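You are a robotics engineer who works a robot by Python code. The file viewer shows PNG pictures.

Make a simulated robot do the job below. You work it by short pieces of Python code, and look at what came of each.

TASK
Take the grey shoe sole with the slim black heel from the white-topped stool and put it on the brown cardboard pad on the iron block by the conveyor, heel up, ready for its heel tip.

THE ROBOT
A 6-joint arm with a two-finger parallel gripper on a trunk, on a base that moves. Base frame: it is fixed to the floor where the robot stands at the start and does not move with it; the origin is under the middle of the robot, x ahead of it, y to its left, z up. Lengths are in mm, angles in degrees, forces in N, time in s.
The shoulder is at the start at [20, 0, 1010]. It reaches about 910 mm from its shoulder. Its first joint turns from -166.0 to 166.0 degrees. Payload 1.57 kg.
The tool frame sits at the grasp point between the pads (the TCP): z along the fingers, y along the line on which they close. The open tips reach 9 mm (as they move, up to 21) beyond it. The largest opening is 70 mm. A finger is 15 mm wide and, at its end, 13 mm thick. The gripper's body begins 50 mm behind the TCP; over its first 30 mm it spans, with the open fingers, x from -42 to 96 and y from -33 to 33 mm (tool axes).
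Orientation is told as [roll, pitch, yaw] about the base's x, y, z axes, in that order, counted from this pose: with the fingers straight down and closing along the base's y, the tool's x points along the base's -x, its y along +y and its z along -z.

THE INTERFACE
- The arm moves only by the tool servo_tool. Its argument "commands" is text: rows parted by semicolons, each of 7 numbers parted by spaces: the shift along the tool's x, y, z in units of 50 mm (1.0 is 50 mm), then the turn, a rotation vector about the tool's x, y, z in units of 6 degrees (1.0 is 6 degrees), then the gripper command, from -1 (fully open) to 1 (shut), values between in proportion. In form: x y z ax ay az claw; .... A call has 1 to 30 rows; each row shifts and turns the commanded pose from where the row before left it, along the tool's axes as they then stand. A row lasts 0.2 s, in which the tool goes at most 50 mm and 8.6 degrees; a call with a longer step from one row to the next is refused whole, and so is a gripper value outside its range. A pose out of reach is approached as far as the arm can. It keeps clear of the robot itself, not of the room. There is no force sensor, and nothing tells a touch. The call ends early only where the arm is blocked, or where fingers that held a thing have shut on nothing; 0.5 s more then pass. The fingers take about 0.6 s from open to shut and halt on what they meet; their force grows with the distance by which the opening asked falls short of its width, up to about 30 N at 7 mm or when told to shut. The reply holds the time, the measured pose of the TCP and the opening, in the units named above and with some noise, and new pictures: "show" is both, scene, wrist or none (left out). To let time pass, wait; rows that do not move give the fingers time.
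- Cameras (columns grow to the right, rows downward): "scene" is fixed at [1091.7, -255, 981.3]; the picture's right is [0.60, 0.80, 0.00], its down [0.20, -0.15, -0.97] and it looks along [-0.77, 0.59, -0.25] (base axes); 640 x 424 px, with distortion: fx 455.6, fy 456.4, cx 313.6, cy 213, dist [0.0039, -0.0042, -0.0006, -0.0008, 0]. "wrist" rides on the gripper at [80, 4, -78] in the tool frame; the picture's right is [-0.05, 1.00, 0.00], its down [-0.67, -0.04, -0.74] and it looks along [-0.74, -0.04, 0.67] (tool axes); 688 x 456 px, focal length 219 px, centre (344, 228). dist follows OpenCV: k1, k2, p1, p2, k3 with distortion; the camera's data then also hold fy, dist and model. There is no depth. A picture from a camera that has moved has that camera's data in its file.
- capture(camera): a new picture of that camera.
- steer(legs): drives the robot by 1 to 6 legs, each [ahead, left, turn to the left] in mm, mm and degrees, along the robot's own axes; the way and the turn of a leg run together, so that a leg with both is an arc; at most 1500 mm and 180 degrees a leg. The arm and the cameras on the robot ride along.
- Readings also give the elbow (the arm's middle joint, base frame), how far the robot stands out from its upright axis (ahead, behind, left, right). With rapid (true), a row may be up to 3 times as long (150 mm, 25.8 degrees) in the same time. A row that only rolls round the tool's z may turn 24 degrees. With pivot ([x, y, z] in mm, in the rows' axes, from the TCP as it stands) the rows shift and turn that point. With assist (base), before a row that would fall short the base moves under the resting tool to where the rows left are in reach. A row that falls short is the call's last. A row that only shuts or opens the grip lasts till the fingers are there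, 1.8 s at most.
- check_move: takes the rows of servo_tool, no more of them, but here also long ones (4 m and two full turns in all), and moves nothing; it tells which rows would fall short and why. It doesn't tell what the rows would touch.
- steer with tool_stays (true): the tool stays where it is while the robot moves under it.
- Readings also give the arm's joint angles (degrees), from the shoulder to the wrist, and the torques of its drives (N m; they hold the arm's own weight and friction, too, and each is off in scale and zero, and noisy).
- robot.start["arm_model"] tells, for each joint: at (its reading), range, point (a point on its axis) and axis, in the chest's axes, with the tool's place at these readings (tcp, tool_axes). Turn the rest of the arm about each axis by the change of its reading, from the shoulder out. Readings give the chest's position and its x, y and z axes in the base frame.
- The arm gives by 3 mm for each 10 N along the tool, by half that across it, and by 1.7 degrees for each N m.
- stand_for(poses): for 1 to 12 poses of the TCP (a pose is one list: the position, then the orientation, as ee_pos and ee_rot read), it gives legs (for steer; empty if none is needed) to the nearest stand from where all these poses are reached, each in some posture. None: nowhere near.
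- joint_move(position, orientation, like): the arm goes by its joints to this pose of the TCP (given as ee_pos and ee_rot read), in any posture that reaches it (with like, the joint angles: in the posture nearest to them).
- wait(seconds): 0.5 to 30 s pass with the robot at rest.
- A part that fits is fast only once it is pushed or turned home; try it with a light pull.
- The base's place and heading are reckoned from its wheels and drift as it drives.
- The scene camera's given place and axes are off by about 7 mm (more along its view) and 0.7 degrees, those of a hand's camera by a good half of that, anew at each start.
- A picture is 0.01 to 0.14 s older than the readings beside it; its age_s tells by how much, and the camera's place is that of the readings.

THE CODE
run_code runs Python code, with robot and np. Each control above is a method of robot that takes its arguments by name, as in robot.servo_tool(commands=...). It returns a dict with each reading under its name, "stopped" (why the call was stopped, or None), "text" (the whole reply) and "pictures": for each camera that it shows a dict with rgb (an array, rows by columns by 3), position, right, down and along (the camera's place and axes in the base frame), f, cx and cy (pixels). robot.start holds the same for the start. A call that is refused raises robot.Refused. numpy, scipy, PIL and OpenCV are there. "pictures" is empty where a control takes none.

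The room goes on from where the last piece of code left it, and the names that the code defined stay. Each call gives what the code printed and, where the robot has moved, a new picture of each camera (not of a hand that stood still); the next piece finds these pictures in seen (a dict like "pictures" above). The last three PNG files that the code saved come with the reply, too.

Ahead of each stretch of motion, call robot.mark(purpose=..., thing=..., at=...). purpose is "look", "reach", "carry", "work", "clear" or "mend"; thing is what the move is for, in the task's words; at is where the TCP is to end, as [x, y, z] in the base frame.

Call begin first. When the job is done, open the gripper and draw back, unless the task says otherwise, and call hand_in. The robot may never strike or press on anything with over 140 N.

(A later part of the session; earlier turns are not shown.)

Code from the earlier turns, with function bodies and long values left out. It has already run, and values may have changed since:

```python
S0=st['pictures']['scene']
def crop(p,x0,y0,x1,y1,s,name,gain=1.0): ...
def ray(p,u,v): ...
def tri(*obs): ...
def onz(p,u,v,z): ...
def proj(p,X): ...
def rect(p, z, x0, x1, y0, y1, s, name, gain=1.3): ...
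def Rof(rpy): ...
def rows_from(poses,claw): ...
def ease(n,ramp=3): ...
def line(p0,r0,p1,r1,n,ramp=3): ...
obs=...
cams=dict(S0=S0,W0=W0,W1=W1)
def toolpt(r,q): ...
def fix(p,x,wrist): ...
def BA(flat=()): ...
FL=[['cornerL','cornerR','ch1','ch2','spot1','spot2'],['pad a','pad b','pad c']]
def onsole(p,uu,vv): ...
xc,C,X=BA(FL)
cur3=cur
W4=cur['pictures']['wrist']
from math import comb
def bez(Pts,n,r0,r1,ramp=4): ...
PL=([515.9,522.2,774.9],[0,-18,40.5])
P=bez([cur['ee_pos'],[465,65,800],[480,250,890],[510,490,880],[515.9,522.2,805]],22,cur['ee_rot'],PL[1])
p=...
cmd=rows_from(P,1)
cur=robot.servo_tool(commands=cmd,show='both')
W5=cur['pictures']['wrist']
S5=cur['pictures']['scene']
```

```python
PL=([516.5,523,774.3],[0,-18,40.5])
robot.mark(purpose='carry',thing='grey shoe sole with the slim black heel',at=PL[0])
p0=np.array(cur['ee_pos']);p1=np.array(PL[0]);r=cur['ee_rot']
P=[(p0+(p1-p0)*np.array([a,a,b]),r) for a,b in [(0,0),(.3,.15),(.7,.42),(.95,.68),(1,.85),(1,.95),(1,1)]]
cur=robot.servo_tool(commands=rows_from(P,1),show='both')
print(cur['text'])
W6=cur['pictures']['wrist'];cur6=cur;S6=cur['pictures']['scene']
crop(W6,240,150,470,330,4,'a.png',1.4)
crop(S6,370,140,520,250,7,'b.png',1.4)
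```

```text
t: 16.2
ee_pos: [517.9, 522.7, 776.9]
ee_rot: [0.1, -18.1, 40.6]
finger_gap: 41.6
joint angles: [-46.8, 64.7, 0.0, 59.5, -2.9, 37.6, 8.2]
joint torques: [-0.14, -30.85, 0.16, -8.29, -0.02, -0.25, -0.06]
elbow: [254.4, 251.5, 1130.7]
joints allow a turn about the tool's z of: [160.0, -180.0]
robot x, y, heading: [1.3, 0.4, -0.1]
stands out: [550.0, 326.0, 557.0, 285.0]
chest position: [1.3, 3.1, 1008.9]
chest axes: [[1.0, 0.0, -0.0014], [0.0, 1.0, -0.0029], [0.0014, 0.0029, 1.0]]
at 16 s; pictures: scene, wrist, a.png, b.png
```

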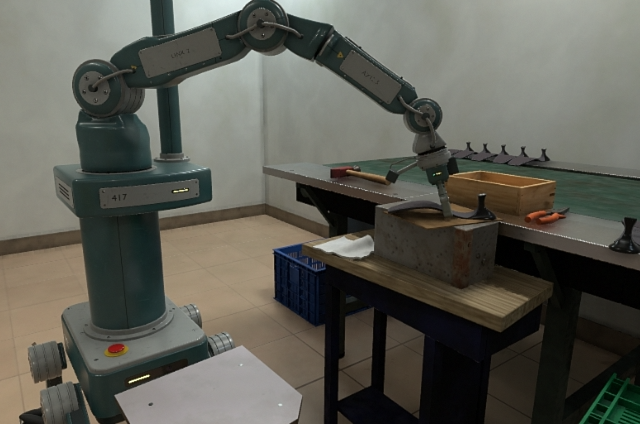

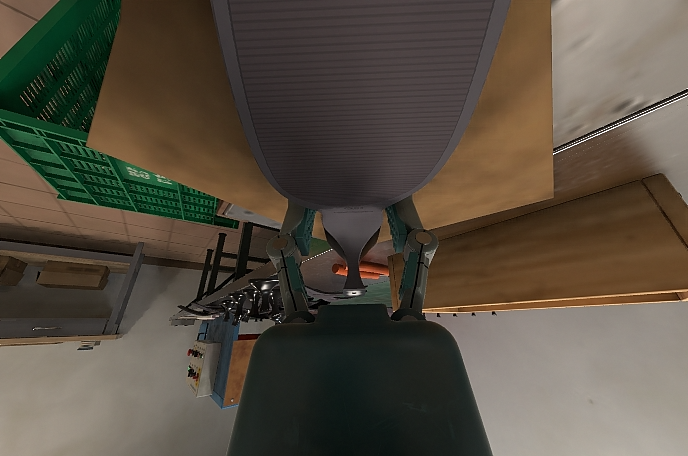

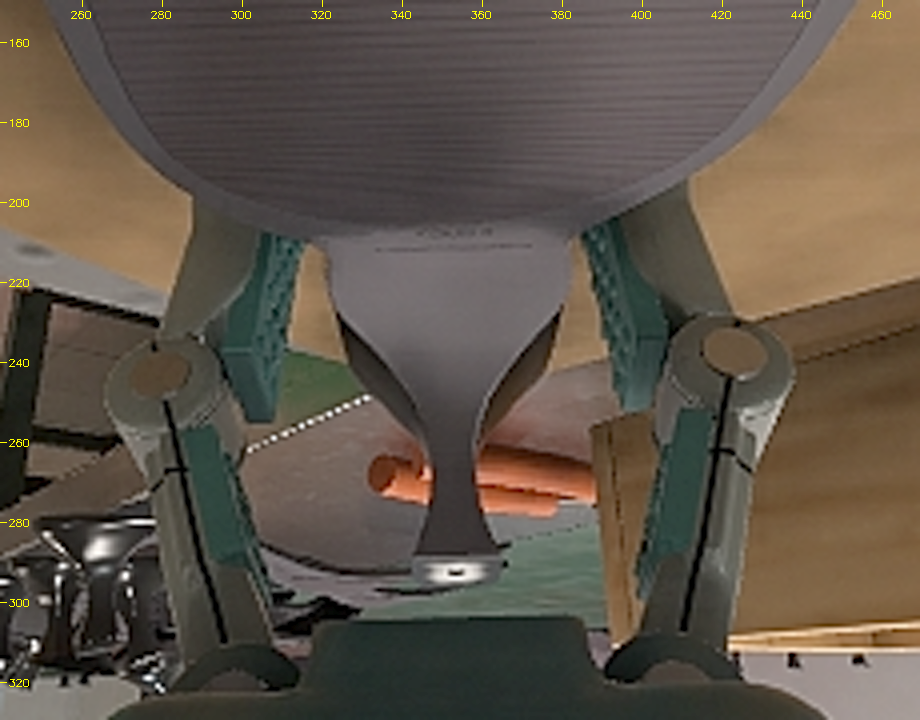

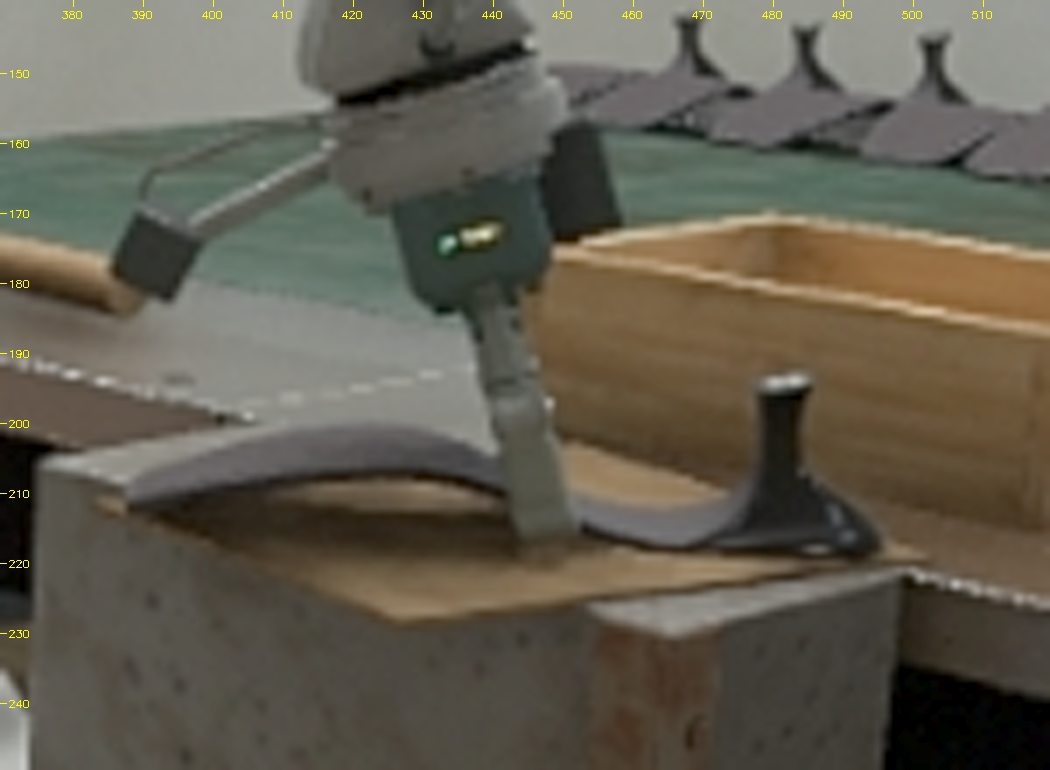

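```python
cams['W5']=W5;cams['W6']=W6
obs['pad b'].update(W5=(526.3,167),W6=(554,197.3))
obs['pad d']=dict(S0=(426.5,228),W5=(125,111.5),W6=(86.3,146))
FL[1].append('pad d')
xc,C,X=BA(FL)
print('gap', (cur['ee_pos'][2]-np.mean([X[k][2] for k in FL[1]]))-(cur3['ee_pos'][2]-478.8))
crop(W6,60,110,130,180,10,'a.png',1.4);crop(W6,520,160,590,230,10,'b.png',1.4)
```

```text
cost 13.817952017940252 [-1.22, -2.47, -4.81, 0.37, -0.06, -0.33, -2.55, -2.75, -1.5, -0.11, -0.18, 0.25]
cornerL [303.2 148.8 478.7] [1.  0.9 0.9]
cornerR [ 321.  -112.5  478.7] [1.2 0.9 0.8]
ch1 [518.8 153.3 478.9] [0.6 1.  0.8]
ch2 [562.8 112.5 478.7] [0.6 0.8 0.8]
screw [518.  107.2 479.4] [0.6 0.9 0.9]
screw2 [383.9 -69.3 478.9] [1.2 0.7 0.9]
screw3 [368.8 110.7 478.8] [1.1 0.9 1.1]
spot1 [407.9  36.  478.8] [1.1 0.7 0.9]
spot2 [474.8  99.1 478.9] [0.8 0.9 0.9]
heeltop [409.1  98.8 527.3] [1.  0.8 0.7]
text [454.9  62.3 488.6] [1.  0.8 1. ]
num [467.8  52.3 495.1] [1.  0.7 0.9]
heelL [414.4  67.3 481.5] [1.1 0.8 1.1]
heelR [439.6 102.4 481.1] [1.1 1.1 1.3]
pad a [415.7 444.1 751.8] [1.  1.  0.9]
pad b [451.9 636.4 751.5] [0.9 1.6 1. ]
pad c [605.5 595.4 751.7] [1.4 1.5 1. ]
block [354.2 481.9 747.9] [1.  1.1 1.1]
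block2 [356.  586.1 748.6] [1.2 1.7 1.5]
pad d [559.8 415.1 751.6] [1.2 0.9 0.9]
gap 1.9503594188021793
at 16 s; pictures: a.png, b.png
```

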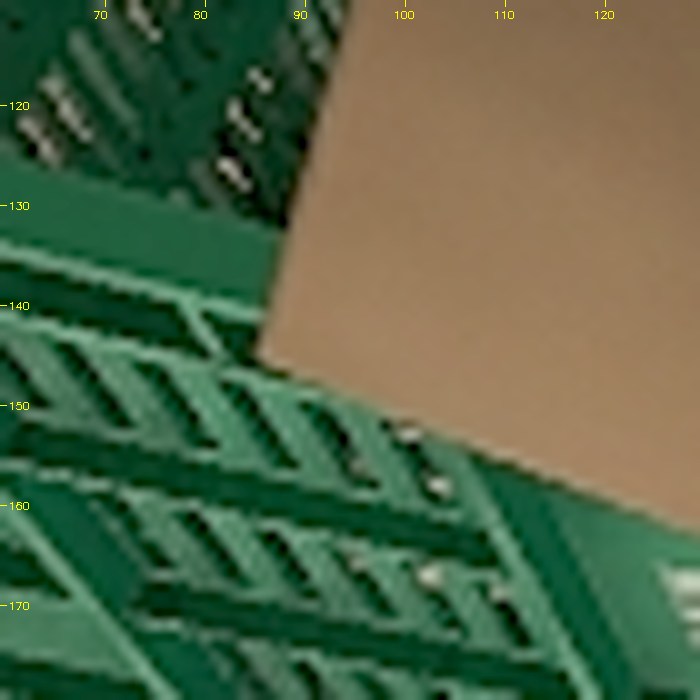

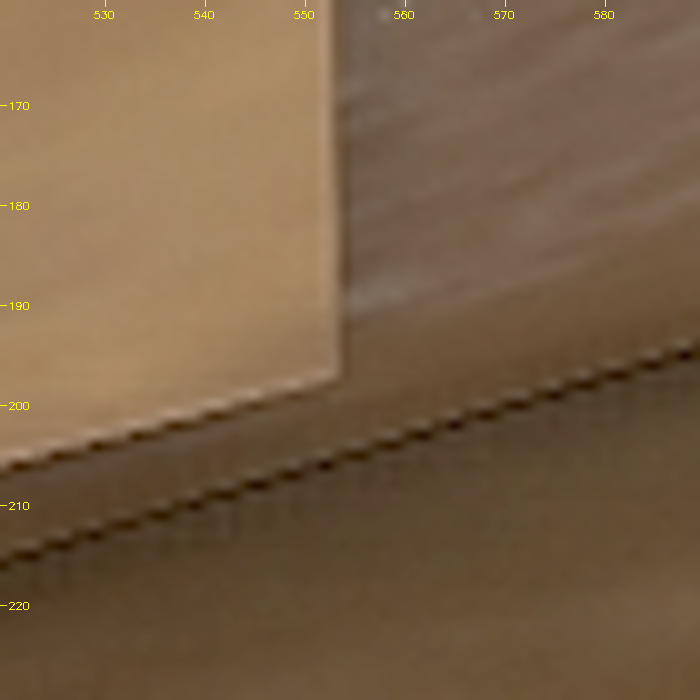

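```python
p0=np.array(cur['ee_pos']);r=cur['ee_rot']
cur=robot.servo_tool(commands=rows_from([(p0,r),(p0+[-.5,0,-2.3],r)],1),show='wrist')
print(cur['text'])
crop(cur['pictures']['wrist'],240,150,470,330,4,'a.png',1.4)
if not cur['stopped']:
    p0=np.array(cur['ee_pos']);r=cur['ee_rot']
    p1=p0+[-45,-40,125]
    robot.mark(purpose='clear',thing='grey shoe sole with the slim black heel',at=p1.tolist())
    P=[(p0,r)]*2+bez([p0,p0+[-8,-7,60],p1],7,r,r,2)
    cur=robot.servo_tool(commands=rows_from(P,[-0.5]+[-1]*8),show='both')
    print(cur['text'])
    crop(cur['pictures']['scene'],370,140,520,250,7,'b.png',1.4)
    rect(fix(cur['pictures']['wrist'],xc,True),751.6,320,680,380,740,2.5,'c.png')
```

```text
t: 16.7
ee_pos: [517.8, 521.7, 773.8]
ee_rot: [0.0, -18.1, 40.6]
finger_gap: 41.6
joint angles: [-46.8, 64.8, 0.0, 59.6, -3.1, 37.5, 8.3]
joint torques: [-2.76, -27.88, 0.22, -7.49, 0.29, -0.11, 0.16]
elbow: [254.4, 251.5, 1130.7]
joints allow a turn about the tool's z of: [160.0, -180.0]
robot x, y, heading: [1.3, 0.4, -0.1]
stands out: [549.0, 326.0, 556.0, 285.0]
chest position: [1.3, 3.0, 1008.9]
chest axes: [[1.0, 0.0, -0.0013], [0.0, 1.0, -0.0028], [0.0013, 0.0028, 1.0]]
t: 19.5
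ee_pos: [471.6, 480.3, 898.3]
ee_rot: [0.2, -18.1, 40.6]
finger_gap: 70.1
joint angles: [-47.2, 43.6, 0.0, 79.5, -2.8, 38.7, 8.5]
joint torques: [-1.06, -26.42, -0.16, -8.46, -0.15, -0.25, 0.09]
elbow: [208.0, 205.6, 1246.1]
joints allow a turn about the tool's z of: [160.0, -180.0]
robot x, y, heading: [1.3, 0.4, -0.1]
stands out: [511.0, 326.0, 523.0, 285.0]
chest position: [1.1, 2.7, 1008.9]
chest axes: [[1.0, 0.0, -0.0012], [0.0, 1.0, -0.0025], [0.0012, 0.0025, 1.0]]
at 20 s; pictures: scene, wrist, a.png, b.png, c.png
```

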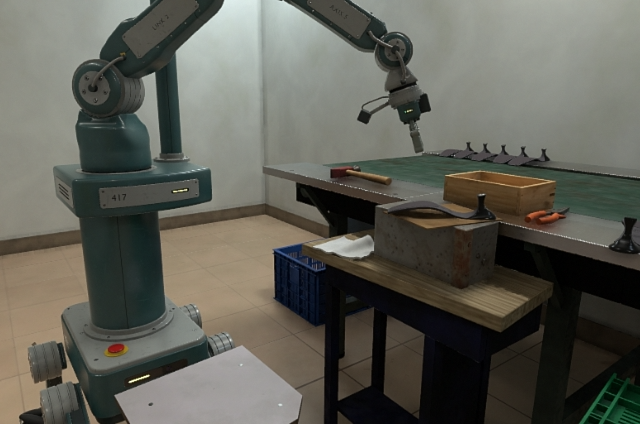

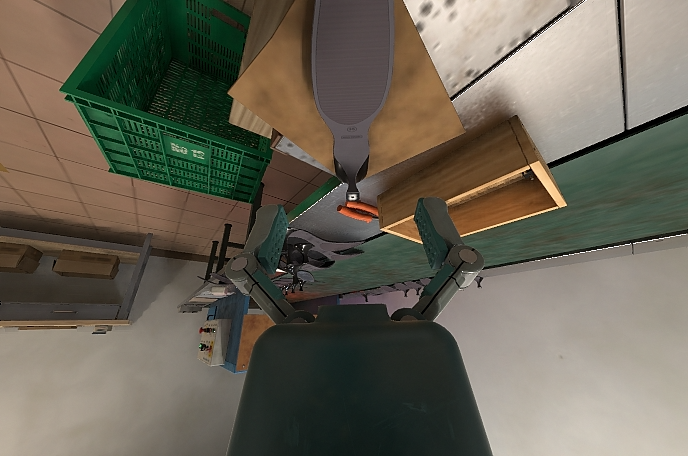

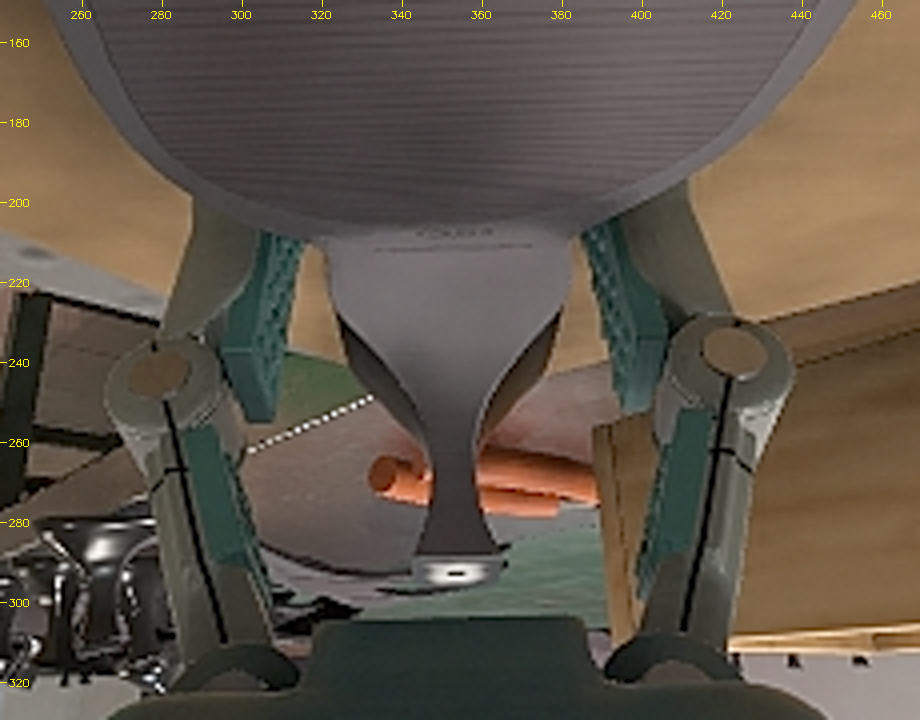

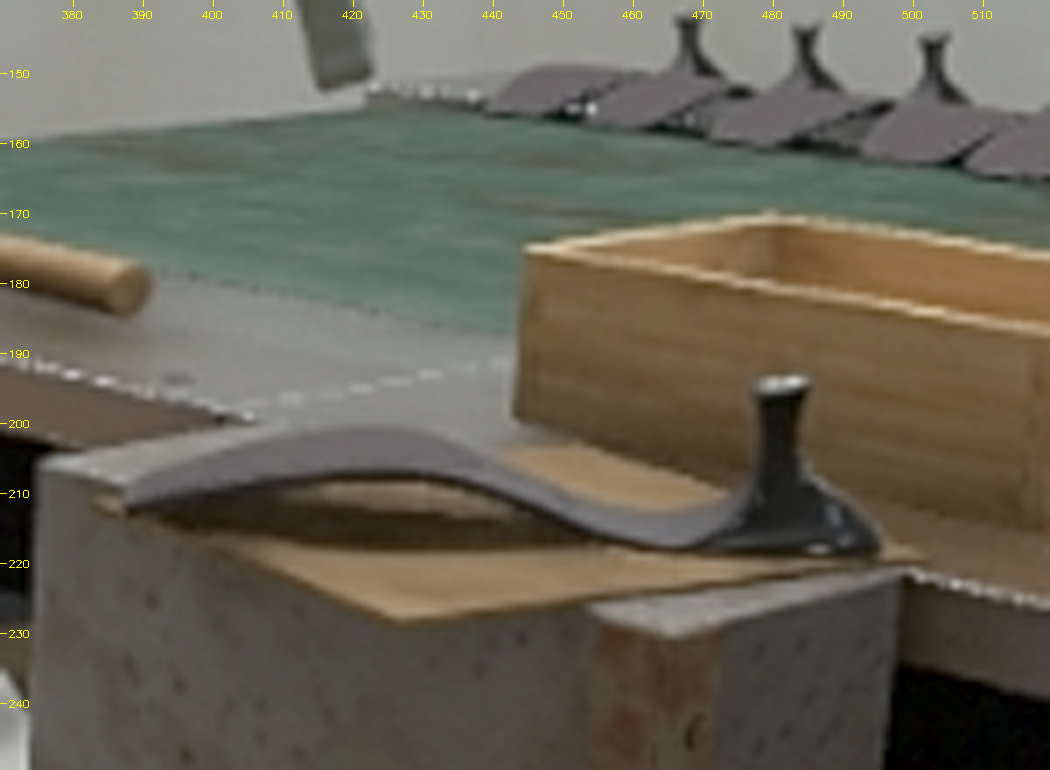

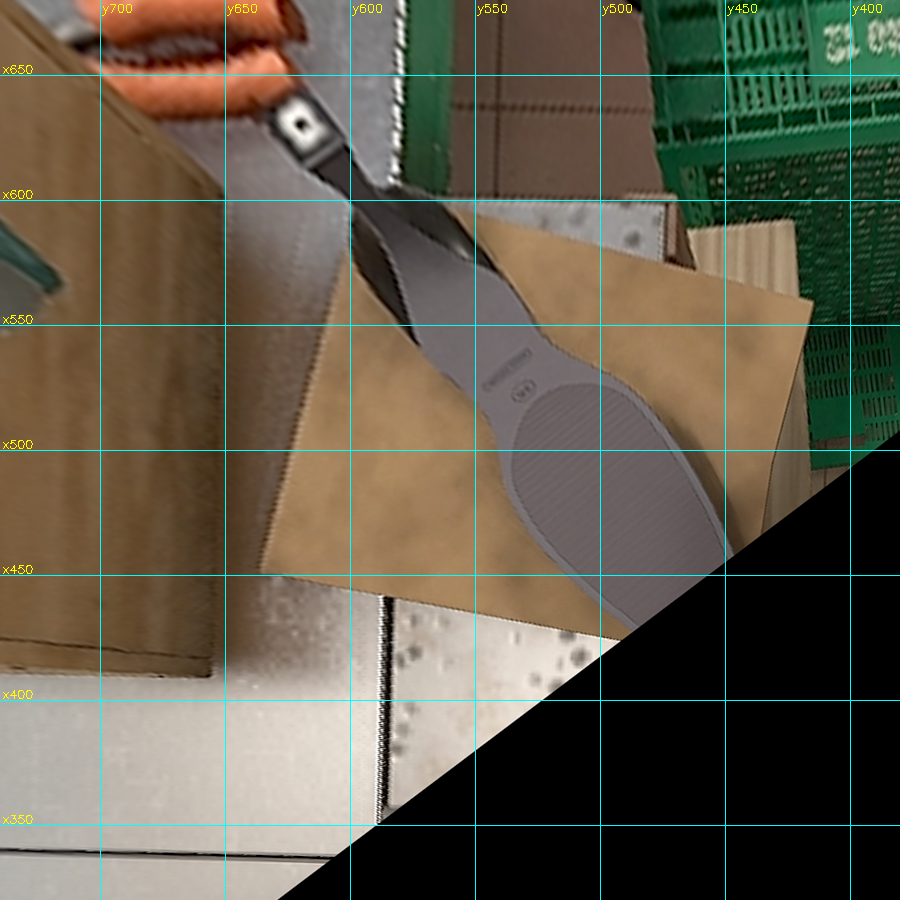

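```python
Wl=fix(cur['pictures']['wrist'],xc,True)
print(tri((Wl,352.8,196.8),(C['S0'],481.5,194.2)))
s=robot.capture(camera='scene')['pictures']['scene']
crop(s,290,130,640,330,3,'a.png',1.3);crop(S0,290,130,640,330,3,'b.png',1.3)
```

```text
(array([570.9, 569.2, 800. ]), array([0.2, 0.2]))
at 20 s; pictures: a.png, b.png
```

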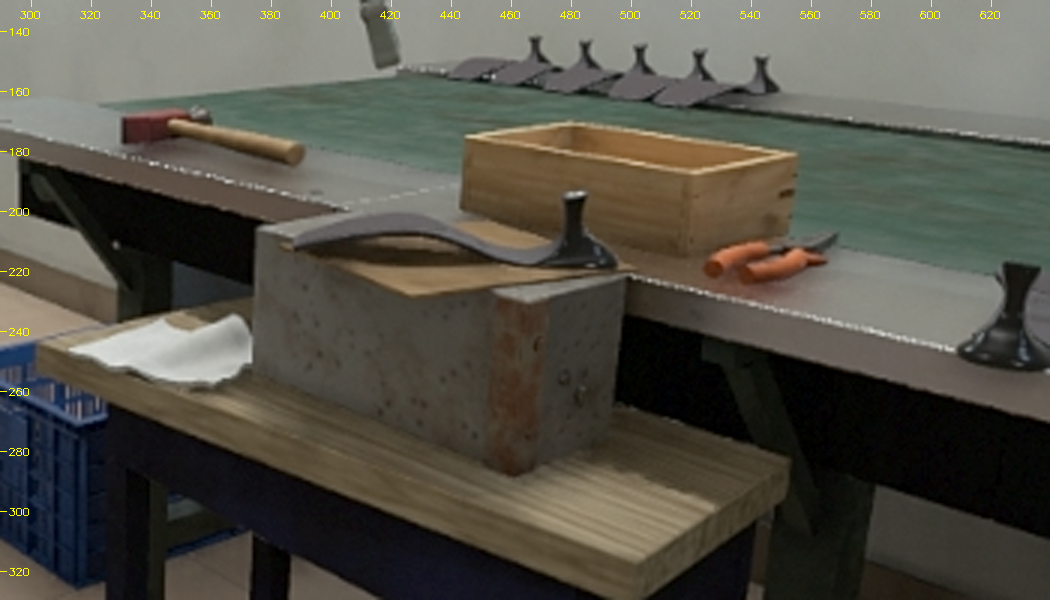

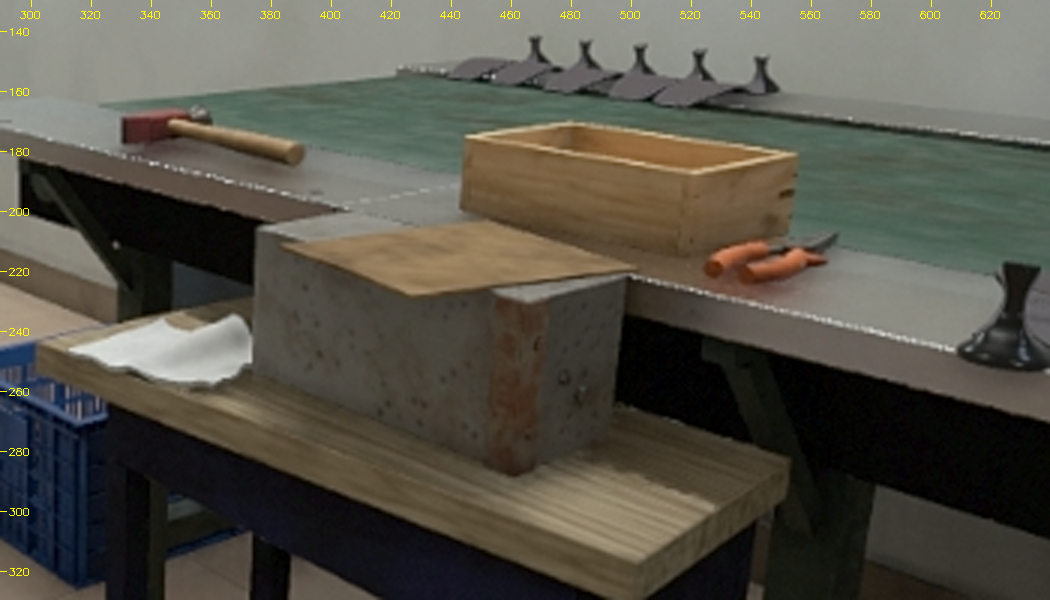

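Request:
hand_in()

```text
Handed in.
```

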